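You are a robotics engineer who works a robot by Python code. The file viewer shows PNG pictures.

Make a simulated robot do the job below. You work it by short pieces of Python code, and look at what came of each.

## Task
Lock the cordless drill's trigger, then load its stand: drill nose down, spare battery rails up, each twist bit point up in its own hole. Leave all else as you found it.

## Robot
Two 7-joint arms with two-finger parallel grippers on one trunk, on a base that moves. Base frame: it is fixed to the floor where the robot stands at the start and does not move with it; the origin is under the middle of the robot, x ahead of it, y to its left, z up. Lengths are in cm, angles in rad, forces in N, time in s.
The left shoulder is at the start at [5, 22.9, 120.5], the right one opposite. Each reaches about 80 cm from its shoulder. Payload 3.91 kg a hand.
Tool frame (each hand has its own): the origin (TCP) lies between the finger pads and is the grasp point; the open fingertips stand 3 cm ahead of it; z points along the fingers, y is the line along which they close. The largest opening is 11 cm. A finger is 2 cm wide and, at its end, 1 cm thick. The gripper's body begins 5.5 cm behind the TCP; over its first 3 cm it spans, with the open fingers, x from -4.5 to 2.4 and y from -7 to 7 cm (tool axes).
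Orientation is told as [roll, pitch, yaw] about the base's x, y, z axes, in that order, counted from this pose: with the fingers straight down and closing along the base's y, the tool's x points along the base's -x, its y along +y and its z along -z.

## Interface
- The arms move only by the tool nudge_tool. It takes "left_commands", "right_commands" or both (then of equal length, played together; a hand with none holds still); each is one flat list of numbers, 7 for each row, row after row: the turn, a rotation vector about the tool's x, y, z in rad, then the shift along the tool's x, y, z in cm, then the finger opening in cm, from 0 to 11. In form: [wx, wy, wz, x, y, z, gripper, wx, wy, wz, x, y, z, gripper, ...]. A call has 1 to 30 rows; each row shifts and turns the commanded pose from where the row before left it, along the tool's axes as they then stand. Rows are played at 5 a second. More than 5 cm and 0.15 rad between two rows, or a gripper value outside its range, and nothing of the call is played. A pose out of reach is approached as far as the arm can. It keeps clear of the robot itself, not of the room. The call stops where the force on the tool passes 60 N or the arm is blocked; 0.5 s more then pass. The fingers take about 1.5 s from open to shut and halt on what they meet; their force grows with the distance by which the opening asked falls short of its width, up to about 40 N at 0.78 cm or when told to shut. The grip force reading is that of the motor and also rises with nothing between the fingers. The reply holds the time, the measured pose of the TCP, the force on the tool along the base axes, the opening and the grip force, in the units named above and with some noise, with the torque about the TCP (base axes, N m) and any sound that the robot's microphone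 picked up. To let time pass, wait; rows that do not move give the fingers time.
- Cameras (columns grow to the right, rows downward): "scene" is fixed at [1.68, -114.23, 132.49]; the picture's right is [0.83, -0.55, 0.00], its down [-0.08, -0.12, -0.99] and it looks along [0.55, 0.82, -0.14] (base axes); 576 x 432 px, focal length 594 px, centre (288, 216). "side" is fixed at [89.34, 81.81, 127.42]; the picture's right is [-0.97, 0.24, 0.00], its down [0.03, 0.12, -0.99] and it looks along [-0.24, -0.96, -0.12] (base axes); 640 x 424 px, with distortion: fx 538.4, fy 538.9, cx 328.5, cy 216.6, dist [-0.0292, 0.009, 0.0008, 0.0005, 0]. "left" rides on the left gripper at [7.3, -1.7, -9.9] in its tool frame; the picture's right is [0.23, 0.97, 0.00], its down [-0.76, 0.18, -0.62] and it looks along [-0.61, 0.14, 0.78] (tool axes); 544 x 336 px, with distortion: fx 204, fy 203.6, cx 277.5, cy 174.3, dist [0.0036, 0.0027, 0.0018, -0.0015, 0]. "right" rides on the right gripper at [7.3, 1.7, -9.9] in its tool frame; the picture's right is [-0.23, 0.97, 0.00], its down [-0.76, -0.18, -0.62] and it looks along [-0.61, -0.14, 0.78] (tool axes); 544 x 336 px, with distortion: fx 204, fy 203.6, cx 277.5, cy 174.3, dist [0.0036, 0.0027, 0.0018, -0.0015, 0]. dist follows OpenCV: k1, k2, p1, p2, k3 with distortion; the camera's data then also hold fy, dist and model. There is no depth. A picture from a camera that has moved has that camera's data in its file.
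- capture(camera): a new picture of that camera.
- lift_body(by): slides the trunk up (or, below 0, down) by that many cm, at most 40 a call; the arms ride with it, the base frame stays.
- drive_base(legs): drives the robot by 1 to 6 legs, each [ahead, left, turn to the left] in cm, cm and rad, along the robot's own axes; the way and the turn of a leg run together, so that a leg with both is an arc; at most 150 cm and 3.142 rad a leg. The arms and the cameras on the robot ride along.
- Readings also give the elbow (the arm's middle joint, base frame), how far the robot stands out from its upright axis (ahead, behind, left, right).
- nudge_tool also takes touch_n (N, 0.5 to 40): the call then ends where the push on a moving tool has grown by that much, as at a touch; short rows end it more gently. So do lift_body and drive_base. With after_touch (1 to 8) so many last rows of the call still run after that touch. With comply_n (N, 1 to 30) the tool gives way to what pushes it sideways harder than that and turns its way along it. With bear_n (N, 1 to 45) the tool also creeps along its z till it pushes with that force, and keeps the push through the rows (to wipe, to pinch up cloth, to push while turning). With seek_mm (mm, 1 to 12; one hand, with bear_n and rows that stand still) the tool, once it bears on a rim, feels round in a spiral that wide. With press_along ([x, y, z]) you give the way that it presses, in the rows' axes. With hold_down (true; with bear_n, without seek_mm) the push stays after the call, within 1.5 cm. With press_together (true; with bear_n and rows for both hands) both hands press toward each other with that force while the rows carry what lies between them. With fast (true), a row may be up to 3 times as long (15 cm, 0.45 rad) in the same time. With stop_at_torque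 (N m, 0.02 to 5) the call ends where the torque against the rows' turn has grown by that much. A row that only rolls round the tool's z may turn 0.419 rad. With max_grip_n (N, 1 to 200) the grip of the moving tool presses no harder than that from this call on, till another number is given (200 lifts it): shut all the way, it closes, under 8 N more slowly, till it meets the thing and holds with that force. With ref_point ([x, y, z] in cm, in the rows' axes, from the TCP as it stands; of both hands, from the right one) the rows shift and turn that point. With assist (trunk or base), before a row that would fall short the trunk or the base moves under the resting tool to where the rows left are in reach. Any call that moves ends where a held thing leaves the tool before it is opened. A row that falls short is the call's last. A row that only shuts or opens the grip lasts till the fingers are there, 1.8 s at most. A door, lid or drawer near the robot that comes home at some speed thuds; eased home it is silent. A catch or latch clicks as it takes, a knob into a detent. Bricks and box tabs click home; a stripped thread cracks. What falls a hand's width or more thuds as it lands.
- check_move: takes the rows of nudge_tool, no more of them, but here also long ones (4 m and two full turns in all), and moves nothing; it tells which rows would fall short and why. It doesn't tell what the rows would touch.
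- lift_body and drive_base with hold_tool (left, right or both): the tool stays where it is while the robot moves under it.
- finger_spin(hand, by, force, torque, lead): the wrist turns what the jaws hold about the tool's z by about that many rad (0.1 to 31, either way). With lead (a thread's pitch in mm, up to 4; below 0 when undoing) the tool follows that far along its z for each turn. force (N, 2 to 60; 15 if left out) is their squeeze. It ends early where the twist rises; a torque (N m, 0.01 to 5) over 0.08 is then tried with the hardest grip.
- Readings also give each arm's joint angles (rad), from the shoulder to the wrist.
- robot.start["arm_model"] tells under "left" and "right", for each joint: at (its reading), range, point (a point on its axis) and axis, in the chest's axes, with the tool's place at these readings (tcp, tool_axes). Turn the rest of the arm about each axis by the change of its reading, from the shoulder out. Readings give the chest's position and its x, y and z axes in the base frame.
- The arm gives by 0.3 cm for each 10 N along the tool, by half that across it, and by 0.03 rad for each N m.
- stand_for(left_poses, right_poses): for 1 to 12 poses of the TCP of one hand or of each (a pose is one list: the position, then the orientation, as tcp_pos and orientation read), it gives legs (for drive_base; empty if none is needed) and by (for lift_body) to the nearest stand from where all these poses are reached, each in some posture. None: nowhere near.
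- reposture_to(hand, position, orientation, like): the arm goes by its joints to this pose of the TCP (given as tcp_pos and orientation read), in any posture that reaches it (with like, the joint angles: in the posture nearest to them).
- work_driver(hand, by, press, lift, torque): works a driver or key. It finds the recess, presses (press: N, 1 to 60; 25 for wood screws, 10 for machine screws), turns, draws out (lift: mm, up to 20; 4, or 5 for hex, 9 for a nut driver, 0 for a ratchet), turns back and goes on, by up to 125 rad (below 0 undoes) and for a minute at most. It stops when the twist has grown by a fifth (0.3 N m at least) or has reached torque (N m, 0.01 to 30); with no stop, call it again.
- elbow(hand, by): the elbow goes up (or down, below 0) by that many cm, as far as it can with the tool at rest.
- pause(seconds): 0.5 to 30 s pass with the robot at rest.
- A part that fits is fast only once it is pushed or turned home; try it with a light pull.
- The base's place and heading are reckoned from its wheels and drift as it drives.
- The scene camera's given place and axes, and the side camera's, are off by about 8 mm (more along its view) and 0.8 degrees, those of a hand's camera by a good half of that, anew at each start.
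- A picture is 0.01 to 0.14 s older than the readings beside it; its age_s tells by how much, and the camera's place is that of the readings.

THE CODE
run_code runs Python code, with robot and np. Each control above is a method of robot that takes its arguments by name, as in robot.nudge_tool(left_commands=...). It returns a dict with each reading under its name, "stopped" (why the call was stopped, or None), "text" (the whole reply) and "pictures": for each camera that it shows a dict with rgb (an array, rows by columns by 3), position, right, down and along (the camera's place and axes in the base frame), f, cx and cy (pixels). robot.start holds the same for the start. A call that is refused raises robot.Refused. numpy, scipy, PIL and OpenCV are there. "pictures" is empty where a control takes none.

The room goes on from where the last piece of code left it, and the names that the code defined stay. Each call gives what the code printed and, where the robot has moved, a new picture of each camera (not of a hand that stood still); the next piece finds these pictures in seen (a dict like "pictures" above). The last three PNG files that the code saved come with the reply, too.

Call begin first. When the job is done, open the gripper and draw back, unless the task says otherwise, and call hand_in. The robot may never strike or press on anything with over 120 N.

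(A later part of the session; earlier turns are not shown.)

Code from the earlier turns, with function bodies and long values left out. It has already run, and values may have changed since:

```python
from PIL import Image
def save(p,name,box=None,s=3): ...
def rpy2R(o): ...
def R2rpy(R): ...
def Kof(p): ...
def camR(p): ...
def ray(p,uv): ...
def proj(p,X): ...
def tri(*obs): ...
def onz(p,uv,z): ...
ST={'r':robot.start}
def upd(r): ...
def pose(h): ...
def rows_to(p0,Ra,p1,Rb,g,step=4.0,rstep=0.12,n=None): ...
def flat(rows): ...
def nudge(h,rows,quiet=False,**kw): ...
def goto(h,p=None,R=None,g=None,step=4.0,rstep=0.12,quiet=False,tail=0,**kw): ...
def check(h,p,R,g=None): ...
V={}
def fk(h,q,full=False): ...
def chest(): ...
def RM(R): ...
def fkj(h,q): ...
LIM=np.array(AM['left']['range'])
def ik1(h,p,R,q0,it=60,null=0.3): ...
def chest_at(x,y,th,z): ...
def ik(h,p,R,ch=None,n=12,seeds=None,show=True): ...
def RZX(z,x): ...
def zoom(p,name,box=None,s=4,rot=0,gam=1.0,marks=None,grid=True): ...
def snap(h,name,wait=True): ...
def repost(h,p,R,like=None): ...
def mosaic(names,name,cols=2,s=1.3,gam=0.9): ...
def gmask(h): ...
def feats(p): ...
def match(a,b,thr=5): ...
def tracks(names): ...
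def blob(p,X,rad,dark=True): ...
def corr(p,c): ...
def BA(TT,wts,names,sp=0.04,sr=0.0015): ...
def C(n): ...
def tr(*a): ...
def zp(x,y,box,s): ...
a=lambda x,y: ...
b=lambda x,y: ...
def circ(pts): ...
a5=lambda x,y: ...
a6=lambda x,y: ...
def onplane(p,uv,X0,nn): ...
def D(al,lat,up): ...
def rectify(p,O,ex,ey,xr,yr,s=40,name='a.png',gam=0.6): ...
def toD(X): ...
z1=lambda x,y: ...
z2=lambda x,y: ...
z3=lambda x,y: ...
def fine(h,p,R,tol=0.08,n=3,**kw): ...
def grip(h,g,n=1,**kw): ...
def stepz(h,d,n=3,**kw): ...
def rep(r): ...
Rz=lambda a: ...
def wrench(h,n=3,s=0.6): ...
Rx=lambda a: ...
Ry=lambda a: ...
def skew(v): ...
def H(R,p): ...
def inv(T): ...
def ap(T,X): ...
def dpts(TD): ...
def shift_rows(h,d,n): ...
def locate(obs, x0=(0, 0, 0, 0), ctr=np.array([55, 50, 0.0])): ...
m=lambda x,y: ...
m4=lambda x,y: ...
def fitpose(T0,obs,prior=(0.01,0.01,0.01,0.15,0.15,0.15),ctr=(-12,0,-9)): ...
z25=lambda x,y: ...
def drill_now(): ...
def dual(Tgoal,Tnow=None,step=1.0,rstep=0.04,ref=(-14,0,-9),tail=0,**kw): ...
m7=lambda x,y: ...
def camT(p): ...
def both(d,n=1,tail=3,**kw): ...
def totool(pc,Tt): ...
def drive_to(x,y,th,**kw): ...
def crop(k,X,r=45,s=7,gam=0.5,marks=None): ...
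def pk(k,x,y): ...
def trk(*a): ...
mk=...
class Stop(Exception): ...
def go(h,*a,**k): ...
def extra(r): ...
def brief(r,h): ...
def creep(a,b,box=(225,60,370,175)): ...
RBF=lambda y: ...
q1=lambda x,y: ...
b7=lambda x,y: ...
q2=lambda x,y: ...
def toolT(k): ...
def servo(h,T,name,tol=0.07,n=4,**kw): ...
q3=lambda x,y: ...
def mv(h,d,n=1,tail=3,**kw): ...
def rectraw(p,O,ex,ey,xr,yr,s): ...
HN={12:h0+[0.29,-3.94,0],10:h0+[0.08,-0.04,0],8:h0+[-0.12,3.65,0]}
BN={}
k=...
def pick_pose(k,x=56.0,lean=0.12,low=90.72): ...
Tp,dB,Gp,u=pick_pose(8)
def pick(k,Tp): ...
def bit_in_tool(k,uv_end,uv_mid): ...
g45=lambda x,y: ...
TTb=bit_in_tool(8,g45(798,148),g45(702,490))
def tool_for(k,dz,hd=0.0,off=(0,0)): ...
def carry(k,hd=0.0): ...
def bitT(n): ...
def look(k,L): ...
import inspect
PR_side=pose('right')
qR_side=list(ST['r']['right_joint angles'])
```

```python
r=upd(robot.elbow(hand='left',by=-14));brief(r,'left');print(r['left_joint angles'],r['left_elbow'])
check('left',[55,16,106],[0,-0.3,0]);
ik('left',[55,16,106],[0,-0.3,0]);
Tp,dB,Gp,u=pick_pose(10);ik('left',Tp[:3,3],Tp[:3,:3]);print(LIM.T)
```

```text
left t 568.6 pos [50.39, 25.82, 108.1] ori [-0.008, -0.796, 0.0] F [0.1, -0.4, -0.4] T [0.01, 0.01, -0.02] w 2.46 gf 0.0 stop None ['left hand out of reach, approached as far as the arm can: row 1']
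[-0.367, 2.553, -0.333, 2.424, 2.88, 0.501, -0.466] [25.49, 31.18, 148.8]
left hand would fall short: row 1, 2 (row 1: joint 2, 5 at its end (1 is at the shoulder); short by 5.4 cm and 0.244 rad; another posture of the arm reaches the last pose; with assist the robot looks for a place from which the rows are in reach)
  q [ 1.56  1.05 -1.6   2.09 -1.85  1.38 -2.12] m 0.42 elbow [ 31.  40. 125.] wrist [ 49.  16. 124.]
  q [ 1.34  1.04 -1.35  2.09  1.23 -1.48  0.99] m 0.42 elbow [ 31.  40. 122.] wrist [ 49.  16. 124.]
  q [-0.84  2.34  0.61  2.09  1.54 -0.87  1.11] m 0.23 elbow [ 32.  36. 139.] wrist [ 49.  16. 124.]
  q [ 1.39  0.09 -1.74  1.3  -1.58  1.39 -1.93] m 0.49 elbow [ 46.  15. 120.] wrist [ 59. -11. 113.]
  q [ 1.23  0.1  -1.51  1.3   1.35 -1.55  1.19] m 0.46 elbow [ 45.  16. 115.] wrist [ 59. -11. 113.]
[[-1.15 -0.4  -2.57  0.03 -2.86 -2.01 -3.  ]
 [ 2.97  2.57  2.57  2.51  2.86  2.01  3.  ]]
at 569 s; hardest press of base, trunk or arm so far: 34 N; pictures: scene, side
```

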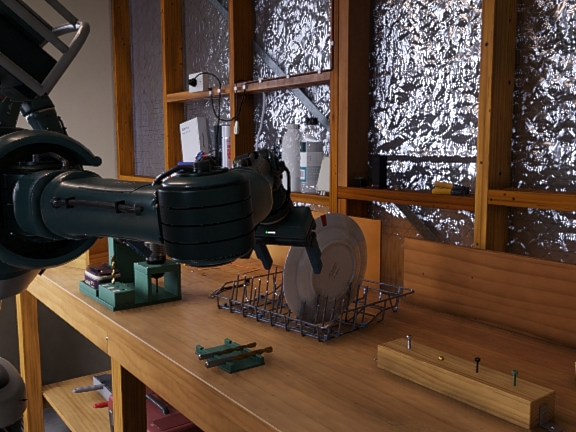

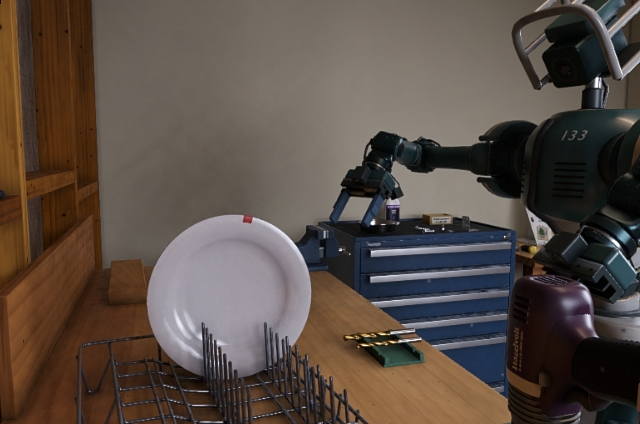

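```python
c_,C_=chest();q0=np.array(ST['r']['left_joint angles'])
def jpath(h,q0,q1,n=10):
    for s in np.linspace(0,1,n+1):
        q=q0+(q1-q0)*s;P_,R_,pts,_=fkj(h,q);Pw=c_+C_@P_;Rw=C_@R_
        print('%.1f'%s,'tcp',Pw.round(0),'tip',(Pw+3*Rw[:,2]).round(0),'cam',(Pw+Rw@[7.3,-1.7,-9.9]).round(0),'wrist',(c_+C_@pts[5]).round(0),'elbow',(c_+C_@pts[3]).round(0))
for tgt,ori in [([54,12,113],[0,-0.4,0])]:
    out=ik('left',tgt,ori,seeds=[np.array([1.34,1.04,-1.35,2.09,1.23,-1.48,0.99]),np.array([-0.84,2.34,0.61,2.09,1.54,-0.87,1.11]),np.array([1.56,1.05,-1.6,2.09,-1.85,1.38,-2.12])])
    for o in out:
        print(o[0]);jpath('left',q0,o[0])
```

```text
q [ 1.8   0.98 -1.65  2.19 -1.77  1.43 -1.96] m 0.32 elbow [ 33.  39. 130.] wrist [ 47.  12. 131.]
  q [ 1.73  0.98 -1.57  2.19  1.35 -1.47  1.17] m 0.32 elbow [ 33.  39. 128.] wrist [ 47.  12. 131.]
  q [-0.73  2.35  0.77  2.19  1.57 -1.    1.23] m 0.22 elbow [ 31.  35. 142.] wrist [ 47.  12. 131.]
[ 1.8   0.98 -1.65  2.19 -1.77  1.43 -1.96]
0.0 tcp [ 50.  26. 108.] tip [ 52.  26. 106.] cam [ 38.  24. 110.] wrist [ 37.  26. 121.] elbow [ 26.  31. 149.]
0.1 tcp [ 53.  26. 115.] tip [ 56.  26. 113.] cam [ 41.  29. 112.] wrist [ 36.  29. 123.] elbow [ 20.  35. 147.]
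0.2 tcp [ 53.  25. 121.] tip [ 56.  24. 120.] cam [ 44.  31. 115.] wrist [ 35.  31. 123.] elbow [ 15.  38. 144.]
0.3 tcp [ 50.  22. 125.] tip [ 53.  20. 126.] cam [ 46.  31. 119.] wrist [ 35.  32. 122.] elbow [ 12.  41. 139.]
0.4 tcp [ 47.  17. 127.] tip [ 48.  15. 128.] cam [ 47.  29. 123.] wrist [ 36.  32. 121.] elbow [ 11.  43. 134.]
0.5 tcp [ 42.  13. 126.] tip [ 43.  10. 127.] cam [ 46.  25. 126.] wrist [ 37.  31. 121.] elbow [ 12.  44. 130.]
0.6 tcp [ 38.   9. 123.] tip [ 38.   6. 123.] cam [ 44.  19. 128.] wrist [ 40.  28. 121.] elbow [ 15.  44. 126.]
0.7 tcp [ 37.   8. 117.] tip [ 36.   5. 116.] cam [ 41.  14. 127.] wrist [ 43.  25. 122.] elbow [ 19.  44. 124.]
0.8 tcp [ 39.   8. 112.] tip [ 38.   6. 110.] cam [ 39.  11. 124.] wrist [ 45.  21. 124.] elbow [ 24.  43. 124.]
0.9 tcp [ 45.  10. 110.] tip [ 45.   9. 107.] cam [ 39.  10. 120.] wrist [ 46.  17. 127.] elbow [ 29.  41. 126.]
1.0 tcp [ 54.  12. 113.] tip [ 55.  12. 110.] cam [ 43.  10. 119.] wrist [ 47.  12. 131.] elbow [ 33.  39. 130.]
[ 1.73  0.98 -1.57  2.19  1.35 -1.47  1.17]
0.0 tcp [ 50.  26. 108.] tip [ 52.  26. 106.] cam [ 38.  24. 110.] wrist [ 37.  26. 121.] elbow [ 26.  31. 149.]
0.1 tcp [ 50.  26. 110.] tip [ 52.  26. 108.] cam [ 37.  25. 112.] wrist [ 36.  29. 123.] elbow [ 20.  35. 147.]
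0.2 tcp [ 49.  26. 110.] tip [ 51.  25. 108.] cam [ 37.  25. 113.] wrist [ 35.  31. 123.] elbow [ 15.  38. 144.]
0.3 tcp [ 48.  24. 110.] tip [ 50.  23. 108.] cam [ 36.  24. 114.] wrist [ 35.  32. 122.] elbow [ 12.  41. 139.]
0.4 tcp [ 47.  22. 110.] tip [ 49.  20. 108.] cam [ 35.  23. 114.] wrist [ 36.  32. 121.] elbow [ 11.  43. 134.]
0.5 tcp [ 47.  19. 109.] tip [ 48.  17. 107.] cam [ 36.  21. 114.] wrist [ 38.  30. 121.] elbow [ 12.  44. 130.]
0.6 tcp [ 47.  16. 108.] tip [ 48.  14. 106.] cam [ 37.  19. 114.] wrist [ 40.  28. 121.] elbow [ 15.  44. 126.]
0.7 tcp [ 48.  14. 108.] tip [ 48.  12. 106.] cam [ 38.  17. 115.] wrist [ 43.  25. 122.] elbow [ 19.  44. 124.]
0.8 tcp [ 49.  12. 108.] tip [ 50.  11. 106.] cam [ 40.  15. 116.] wrist [ 45.  21. 124.] elbow [ 24.  43. 123.]
0.9 tcp [ 51.  12. 110.] tip [ 52.  11. 107.] cam [ 41.  13. 117.] wrist [ 46.  17. 127.] elbow [ 29.  41. 125.]
1.0 tcp [ 54.  12. 113.] tip [ 55.  12. 110.] cam [ 43.  10. 119.] wrist [ 47.  12. 131.] elbow [ 33.  39. 128.]
[-0.73  2.35  0.77  2.19  1.57 -1.    1.23]
0.0 tcp [ 50.  26. 108.] tip [ 52.  26. 106.] cam [ 38.  24. 110.] wrist [ 37.  26. 121.] elbow [ 26.  31. 149.]
0.1 tcp [ 51.  21. 107.] tip [ 53.  20. 105.] cam [ 39.  21. 110.] wrist [ 38.  24. 121.] elbow [ 26.  32. 148.]
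0.2 tcp [ 50.  17. 107.] tip [ 52.  16. 105.] cam [ 39.  18. 111.] wrist [ 40.  23. 122.] elbow [ 27.  32. 147.]
0.3 tcp [ 49.  13. 107.] tip [ 51.  12. 105.] cam [ 38.  16. 112.] wrist [ 41.  21. 122.] elbow [ 28.  33. 147.]
0.4 tcp [ 49.  11. 107.] tip [ 50.  10. 105.] cam [ 38.  15. 113.] wrist [ 42.  20. 123.] elbow [ 28.  33. 146.]
0.5 tcp [ 48.  10. 107.] tip [ 49.   9. 105.] cam [ 38.  14. 114.] wrist [ 43.  18. 124.] elbow [ 29.  33. 145.]
0.6 tcp [ 48.   9. 108.] tip [ 49.   8. 105.] cam [ 39.  13. 115.] wrist [ 44.  17. 125.] elbow [ 29.  34. 144.]
0.7 tcp [ 49.   9. 108.] tip [ 49.   9. 105.] cam [ 39.  12. 116.] wrist [ 45.  15. 126.] elbow [ 30.  34. 144.]
0.8 tcp [ 50.  10. 109.] tip [ 51.   9. 106.] cam [ 40.  12. 117.] wrist [ 46.  14. 127.] elbow [ 30.  34. 143.]
0.9 tcp [ 52.  11. 111.] tip [ 53.  11. 108.] cam [ 42.  11. 118.] wrist [ 46.  13. 129.] elbow [ 30.  35. 142.]
1.0 tcp [ 54.  12. 113.] tip [ 55.  12. 110.] cam [ 43.  10. 119.] wrist [ 47.  12. 131.] elbow [ 31.  35. 142.]
at 569 s; hardest press of base, trunk or arm so far: 34 N; pictures: none, as the robot has not moved
```

```python
r=repost('left',[54,12,113],[0,-0.4,0],like=[1.73,0.98,-1.57,2.19,1.35,-1.47,1.17]);print(r['left_elbow'])
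assert not r['stopped']
k=10
Tp,dB,Gp,u=pick_pose(k);print(Tp[:3,3],u)
go('left',Tp[:3,3]+[0,0,6],Tp[:3,:3],g=3.0,step=3,quiet=True)
servo('left',H(Tp[:3,:3],Tp[:3,3]+[0,0,2.2]),'B3',tol=0.1,n=2)
mk=[BN[10][0],BN[10][1],BN[12][0],BN[12][1],Gp]
zoom(V['B3'],'a.png',(200,0,370,230),4.5,gam=0.7,marks=proj(C('B3'),mk))
print(ST['r']['left_joint angles'],ST['r']['left_elbow'])
```

```text
left t 573.1 pos [54.01, 12.08, 112.95] ori [0.002, -0.398, -0.001] F [-0.9, -0.4, 0.1] T [0.0, -0.01, 0.01] w 2.46 gf 0.2 stop None []
   q [1.691, 0.981, -1.525, 2.189, 1.344, -1.492, 1.168]
[32.95, 38.95, 127.75]
[ 56.25 -11.1   93.82] 0.8967365517982215
servo err [-0.07 -0.09  0.01] 0.0072 F [0.6, 0.3, 0.6]
[1.358, 0.099, -1.63, 1.316, 1.504, -1.484, 1.22] [45.8, 15.97, 119.38]
at 579 s; hardest press of base, trunk or arm so far: 34 N; pictures: scene, left, side, a.png
```

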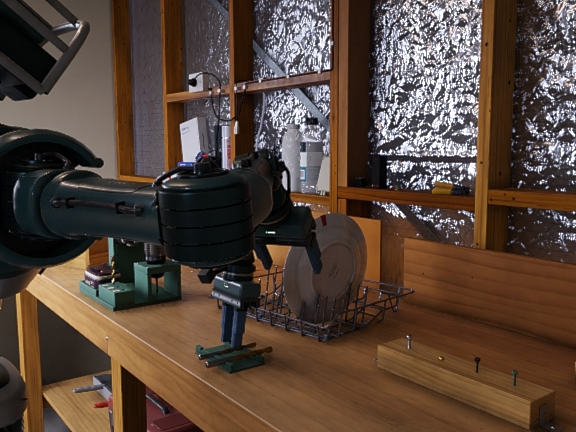

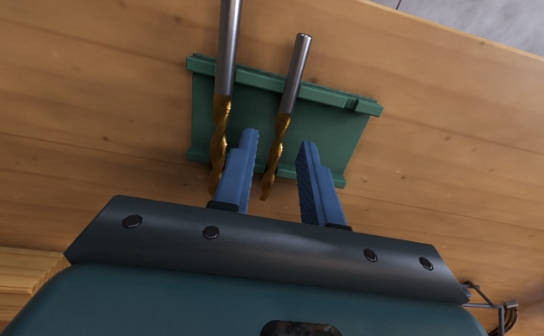

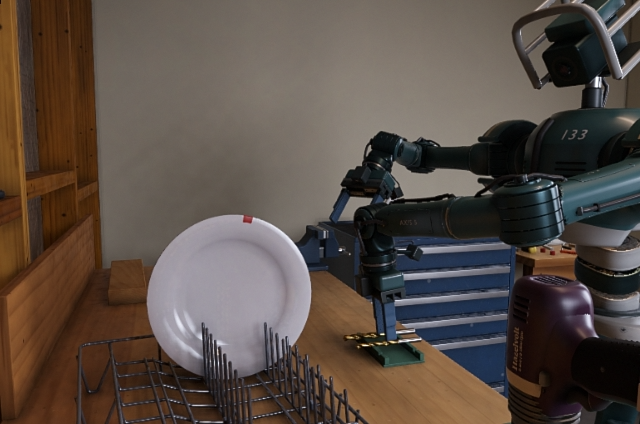

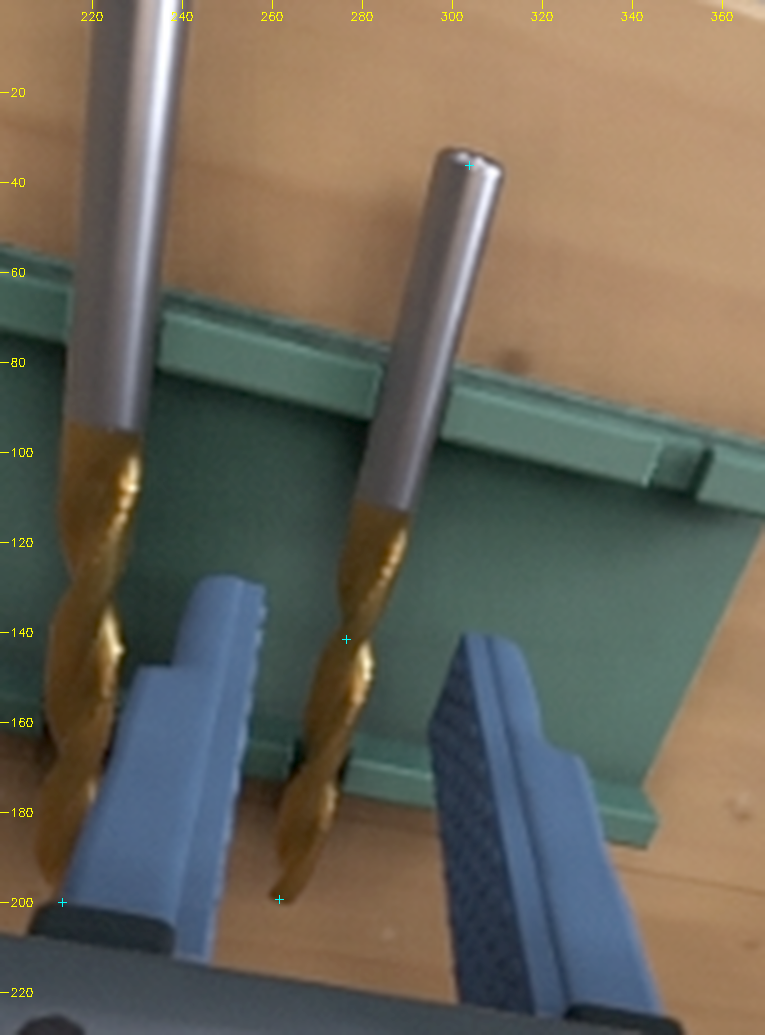

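```python
def pick(k,Tp):
    go('left',pose('left')[0]+[0,0,-1.4],step=0.7,touch_n=3,quiet=True)
    servo('left',Tp,'G%d_0'%k,tol=0.1,n=2,touch_n=3)
    grip('left',k/10+0.7);grip('left',0,n=3,max_grip_n=200)
    snap('left','G%d_1'%k);brief(ST['r'],'left');assert abs(ST['r']['left_grip_width']-k/10)<0.4
    go('left',pose('left')[0]+[0,0,2.2],step=0.5);snap('left','G%d_2'%k)
    Image.fromarray(np.hstack([zoom(V['G%d_%d'%(k,i)],None,(230,0,330,210),4.5,gam=0.7) for i in range(3)])).save('a.png')
pick(10,Tp)
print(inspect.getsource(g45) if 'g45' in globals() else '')
```

```text
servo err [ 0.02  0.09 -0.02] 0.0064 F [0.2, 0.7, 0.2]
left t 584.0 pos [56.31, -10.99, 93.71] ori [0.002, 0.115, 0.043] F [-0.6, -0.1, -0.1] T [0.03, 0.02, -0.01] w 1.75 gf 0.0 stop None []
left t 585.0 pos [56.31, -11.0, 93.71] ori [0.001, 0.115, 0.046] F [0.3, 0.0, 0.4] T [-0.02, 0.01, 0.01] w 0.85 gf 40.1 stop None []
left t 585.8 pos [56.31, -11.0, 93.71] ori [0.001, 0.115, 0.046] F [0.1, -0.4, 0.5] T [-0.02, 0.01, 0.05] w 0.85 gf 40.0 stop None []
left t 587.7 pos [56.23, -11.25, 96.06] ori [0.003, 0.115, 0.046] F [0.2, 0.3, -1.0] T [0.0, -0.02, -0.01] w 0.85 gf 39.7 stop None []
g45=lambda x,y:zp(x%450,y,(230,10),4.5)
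at 588 s; hardest press of base, trunk or arm so far: 34 N; pictures: scene, left, side, a.png
```

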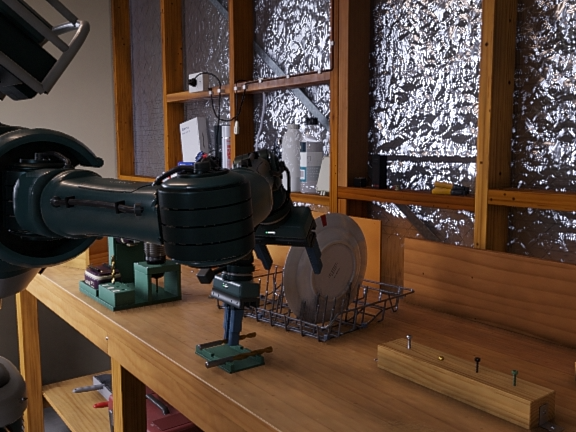

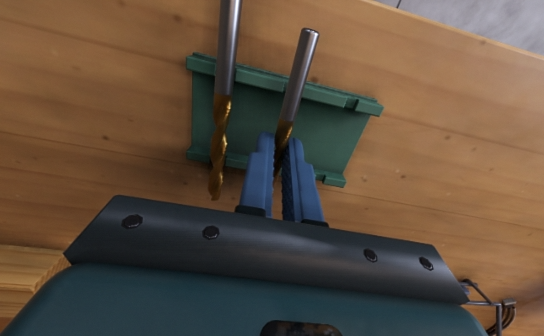

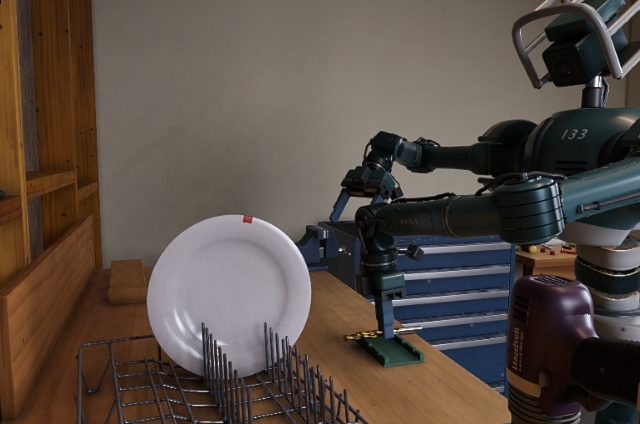

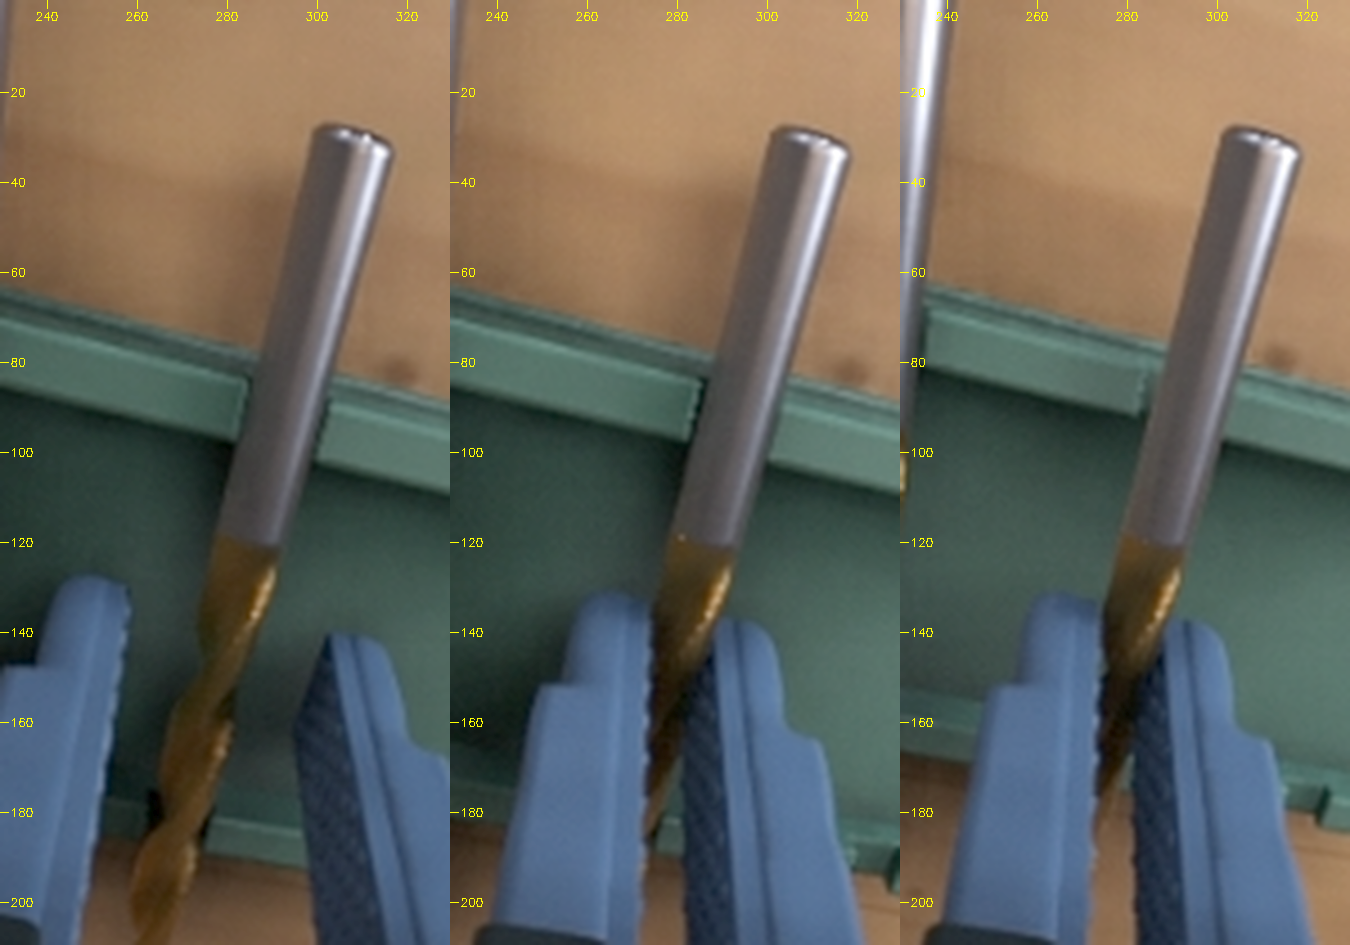

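```python
g45=lambda x,y:zp(x%450,y,(230,0),4.5)
TTb8=TTb.copy()
TTb=bit_in_tool(10,g45(811,143),g45(703,542))
carry(10);brief(ST['r'],'left')
snap('left','I0');print(bitT('I0')[:3,3]-HN[10])
Image.fromarray(np.hstack([zoom(V[n],None,(230,0,330,210),4.5,gam=0.7) for n in ['G10_2','I0']])).save('a.png')
```

```text
end [ 48.81 -11.31  91.73] survey [ 48.8  -11.43  91.7 ] dir [0.999, 0.045, 0.0]
in tool [7.17 0.04 2.92] [-0.993, -0.001, -0.115]
[2.201, 2.283, -2.443, 2.016, -0.328, 0.099, 1.372] [-0.29, 36.77, 112.77]
left t 596.0 pos [47.95, 41.55, 105.42] ori [-0.013, -1.455, 0.012] F [-0.2, 0.1, -0.3] T [0.01, -0.01, 0.03] w 0.85 gf 40.3 stop None []
[0.12 0.18 3.13]
at 597 s; hardest press of base, trunk or arm so far: 34 N; pictures: scene, left, side, a.png
```

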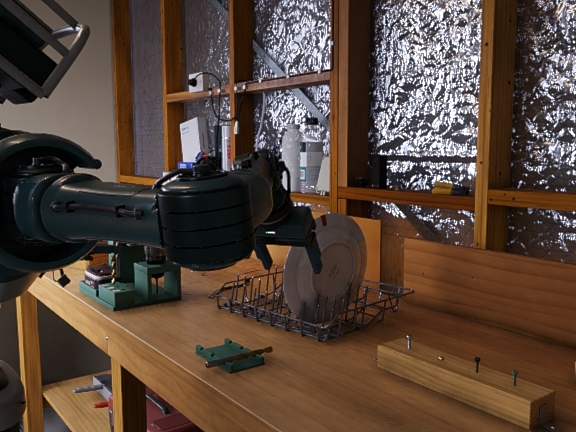

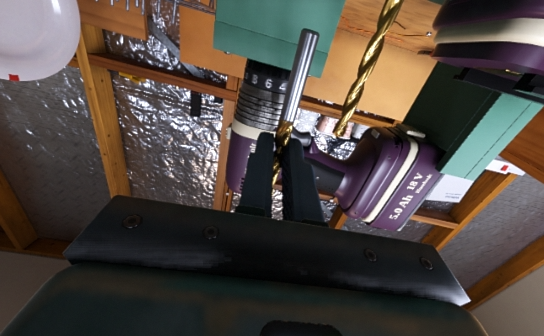

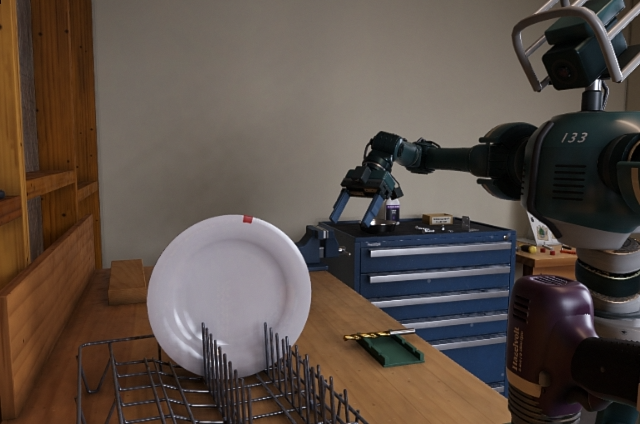

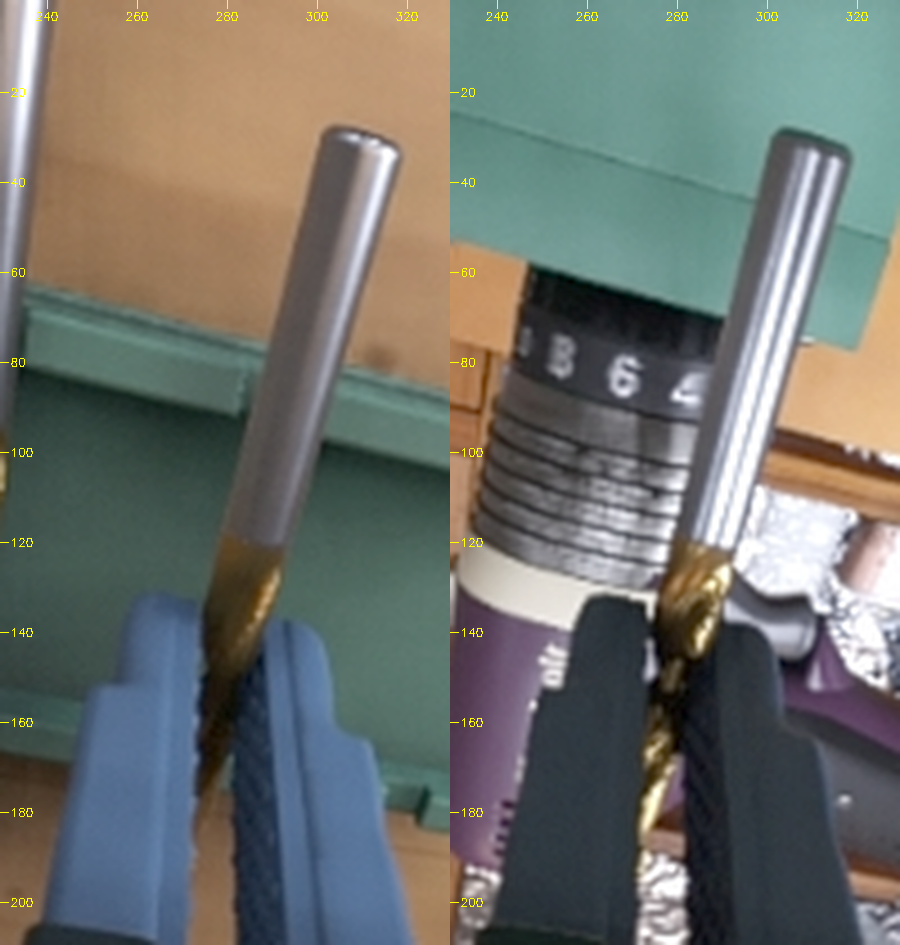

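```python
r=upd(robot.elbow(hand='left',by=10));brief(r,'left');print(r['left_joint angles'],r['left_elbow'])
go('right',[53,0,108],[0,-0.85,1.2],step=3,quiet=True)
go('right',[50,20,106],[0,-0.9,1.5],step=3,quiet=True)
go('right',[50.0,25.0,104.7],[0,-0.9,1.5],step=1.5,quiet=True,touch_n=4)
servo('left',tool_for(10,0.7),'I0',touch_n=3)
look(10,13.2)
```

```text
left t 599.1 pos [47.91, 41.53, 105.42] ori [-0.008, -1.455, 0.009] F [0.8, 0.0, -1.4] T [0.01, 0.04, 0.01] w 0.85 gf 40.5 stop None []
[1.698, 1.997, -2.286, 2.009, 1.433, 0.401, -0.171] [3.02, 41.54, 122.8]
servo err [ 0.06 -0.07 -0.07] 0.0052 F [-0.1, 0.2, 0.0]
shank end - hole [ 0.1  -0.06  0.64] axis [-0.004, -0.002, 1.0]
at 615 s; hardest press of base, trunk or arm so far: 34 N; pictures: scene, right, left, side, a.png, b.png
```

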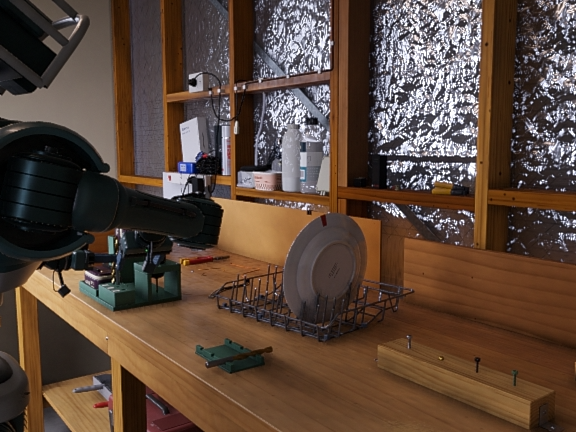

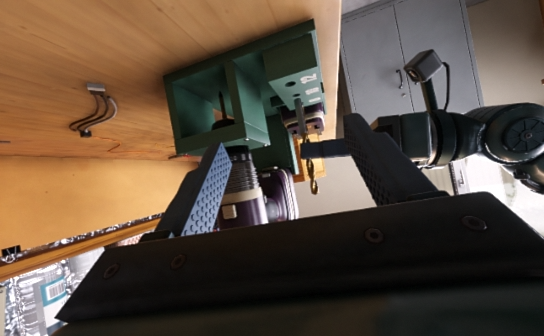

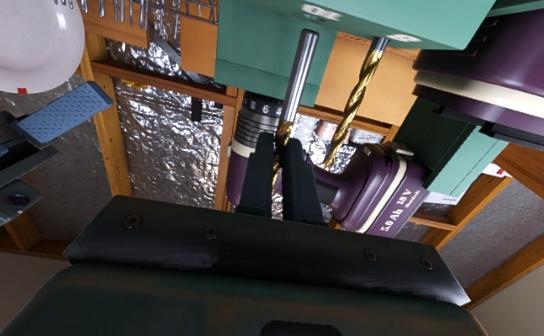

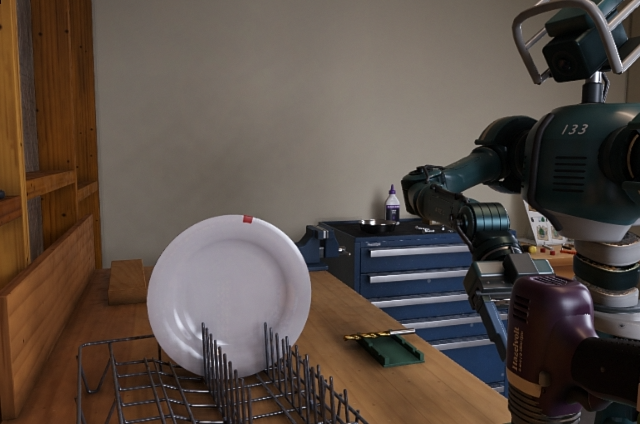

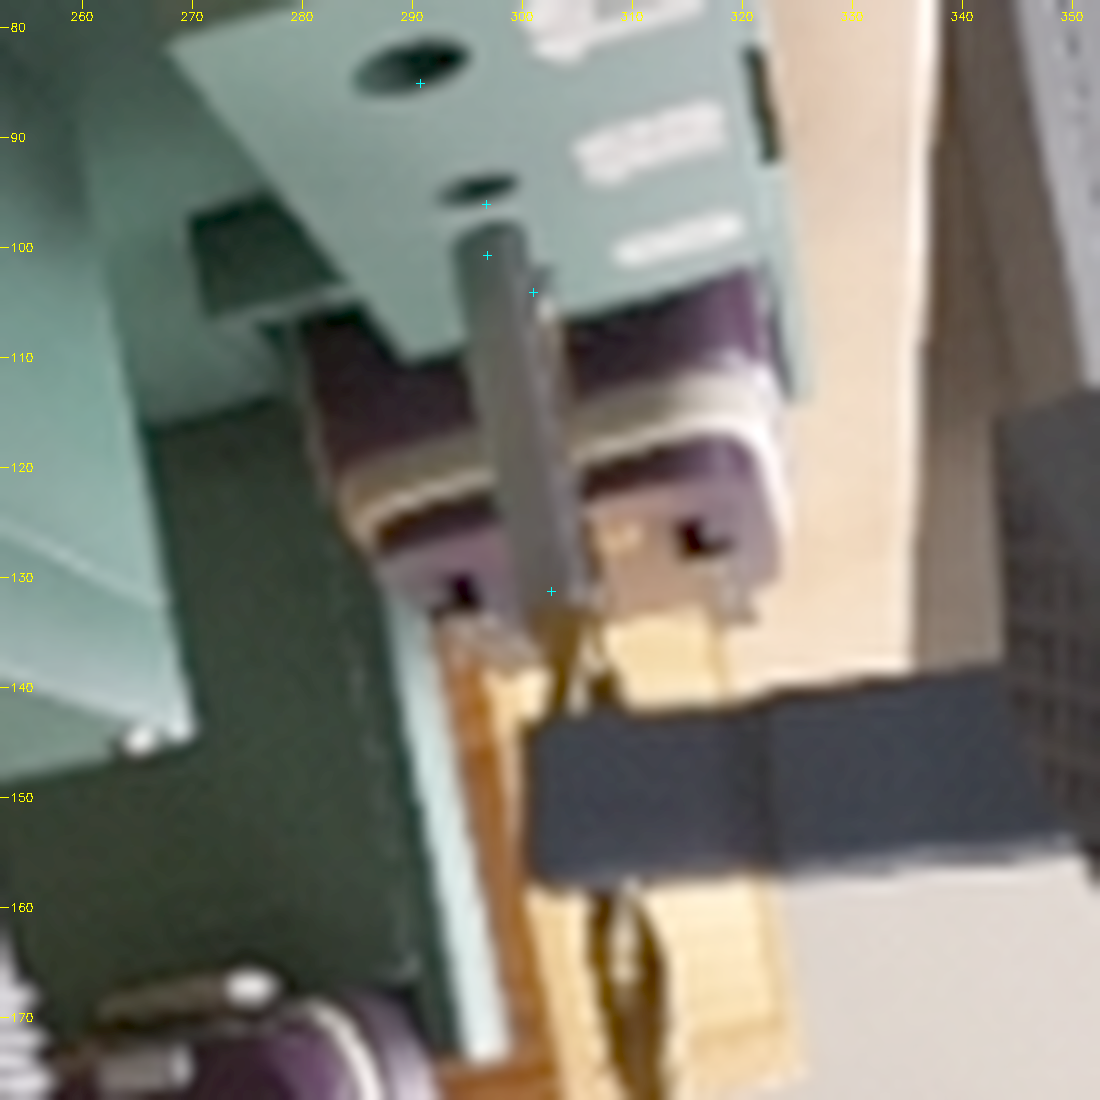

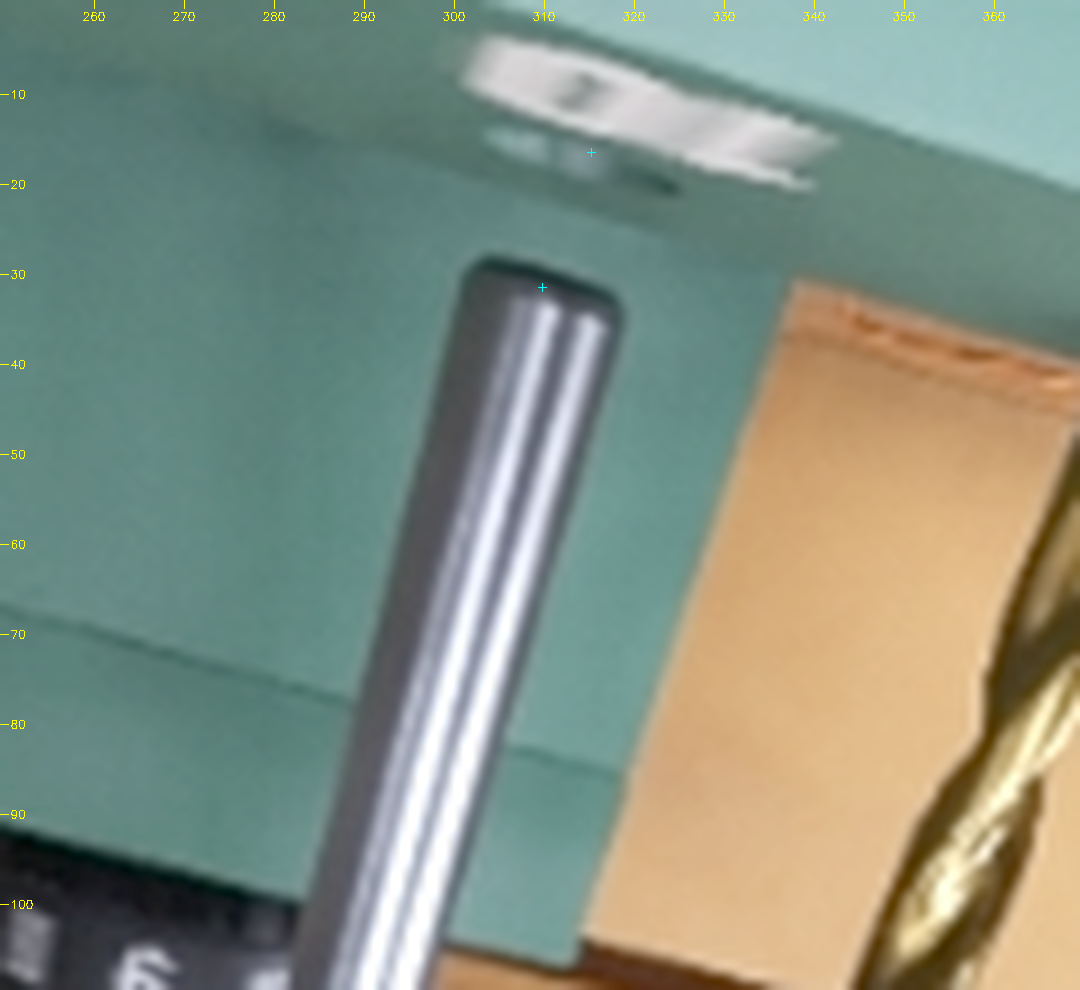

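```python
r=mv('left',[0,0,-1.5],n=7,tail=3,touch_n=3)
snap('left','I0');d0=bitT('I0')[:3,3]-HN[10];print(d0)
if not r['stopped']:
    r=mv('left',[-0.03,0,-2.1],n=8,tail=3,touch_n=4)
    snap('left','I0');print(bitT('I0')[:3,3]-HN[10])
if not r['stopped']:
    r=mv('left',[0,0,-1.0],n=8,tail=3,touch_n=3)
    snap('left','I0')
look(10,13.2)
```

```text
left t 617.0 pos [47.68, 41.31, 101.85] ori [0.029, -1.465, -0.026] F [0.5, -0.6, -1.0] T [-0.03, 0.01, 0.02] w 0.85 gf 40.0 stop stopped in row 8 (left hand): the force on the tool changed by as much as was asked; the commanded pose now lies on the row's line, as far along as the tool got ["stopped in row 8 (left hand): the force on the tool changed by as much as was asked; the commanded pose now lies on the row's line, as far along as the tool got"]
[ 0.02 -0.01 -0.41]
shank end - hole [ 0.02 -0.01 -0.41] axis [-0.01, -0.003, 1.0]
at 618 s; hardest press of base, trunk or arm so far: 34 N; pictures: scene, left, side, a.png, b.png
```

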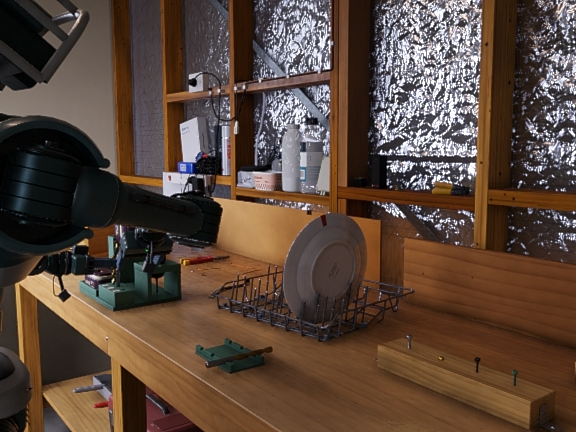

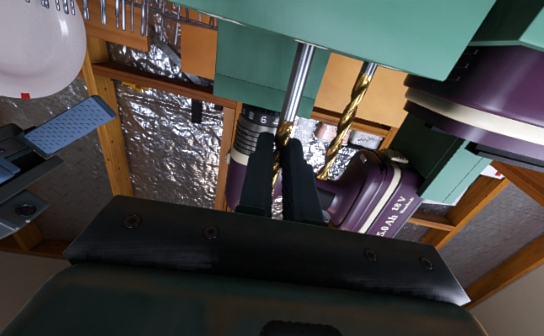

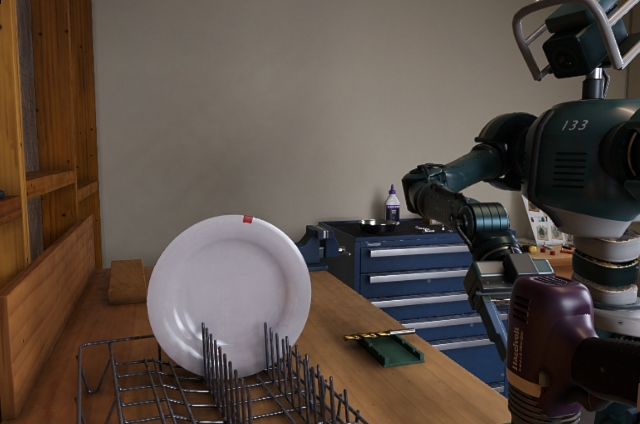

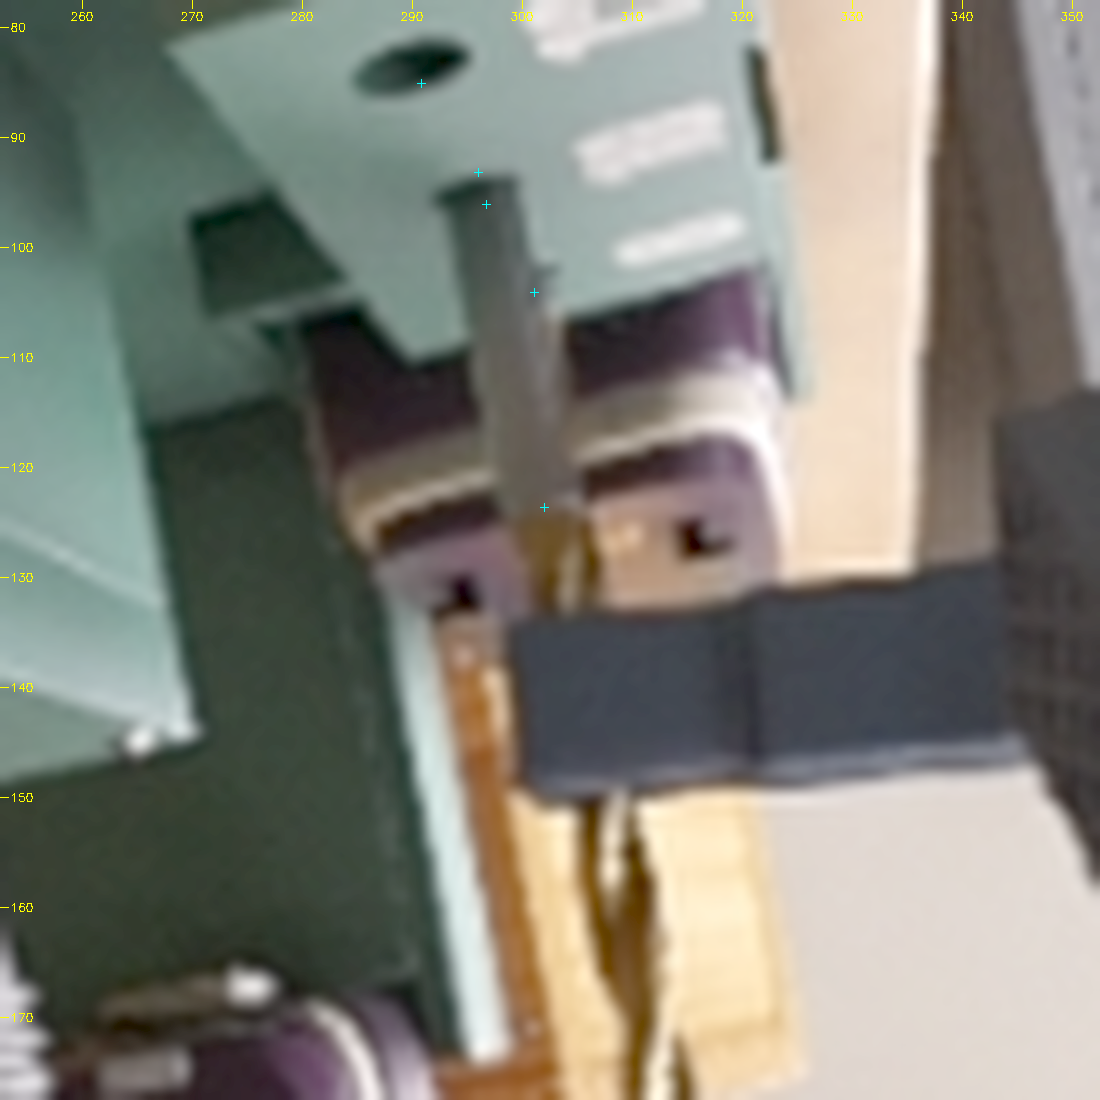

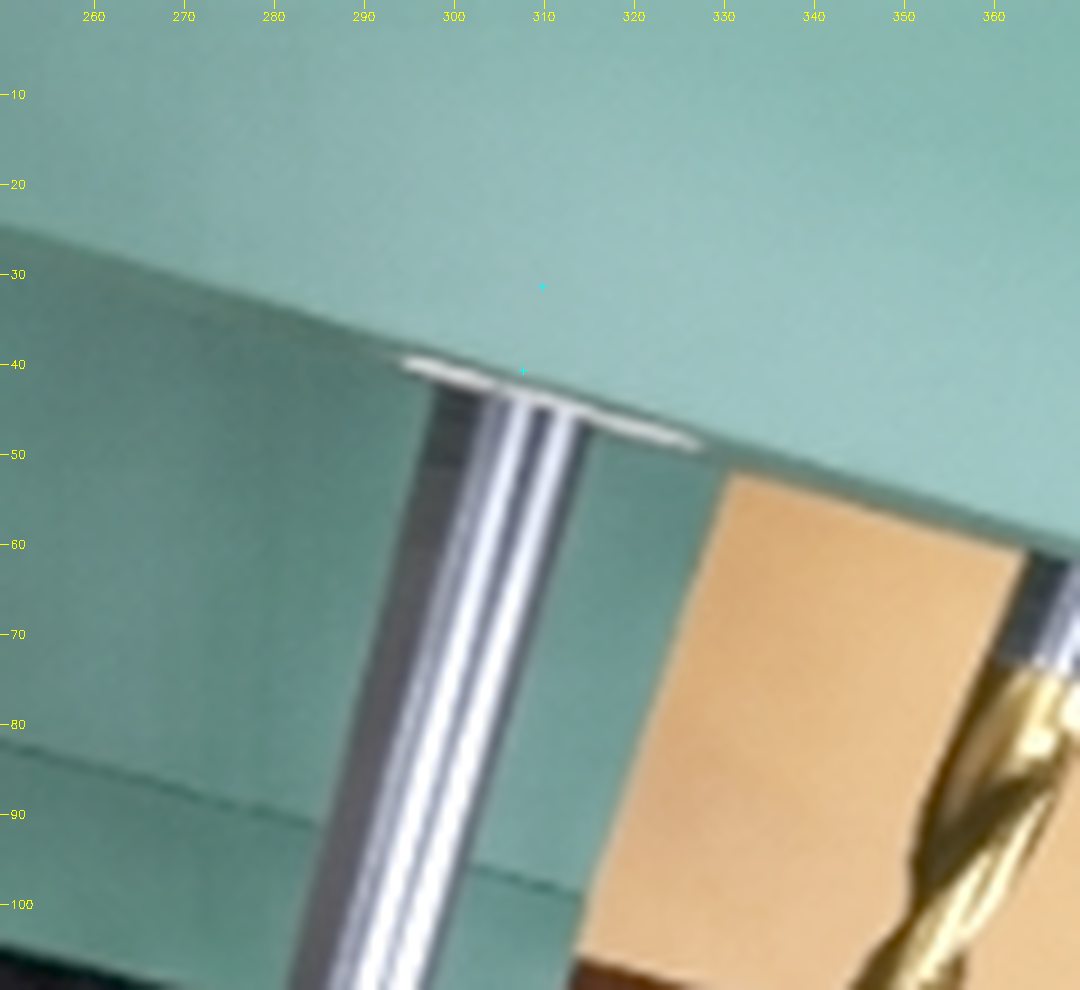

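```python
r=mv('left',[0.02,0,-1.2],n=6,tail=3,touch_n=5)
snap('left','I0');print(bitT('I0')[:3,3]-HN[10])
if not r['stopped']:
    r=mv('left',[0,0,-1.3],n=6,tail=3,touch_n=5)
    snap('left','I0');print(bitT('I0')[:3,3]-HN[10])
if not r['stopped']:
    r=mv('left',[0,0,-1.0],n=8,tail=3,touch_n=3)
    snap('left','I0')
look(10,13.2)
```

```text
left t 620.4 pos [47.73, 41.39, 100.6] ori [0.026, -1.466, -0.025] F [0.5, 0.7, -0.7] T [-0.02, -0.04, -0.03] w 0.85 gf 40.6 stop None []
[ 0.03  0.02 -1.89]
left t 623.1 pos [47.74, 41.31, 99.47] ori [0.049, -1.469, -0.044] F [0.7, 2.2, -0.5] T [0.1, -0.05, 0.07] w 0.85 gf 40.5 stop None []
[ 0.   -0.01 -2.83]
left t 625.7 pos [47.71, 41.37, 98.93] ori [0.032, -1.469, -0.032] F [0.2, 0.5, 1.1] T [0.04, -0.05, 0.04] w 0.85 gf 39.7 stop stopped in row 7 (left hand): the force on the tool changed by as much as was asked; the commanded pose now lies on the row's line, as far along as the tool got ["stopped in row 7 (left hand): the force on the tool changed by as much as was asked; the commanded pose now lies on the row's line, as far along as the tool got"]
shank end - hole [-0.01 -0.03 -3.5 ] axis [-0.01, -0.004, 1.0]
at 627 s; hardest press of base, trunk or arm so far: 34 N; pictures: scene, left, side, a.png, b.png
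```

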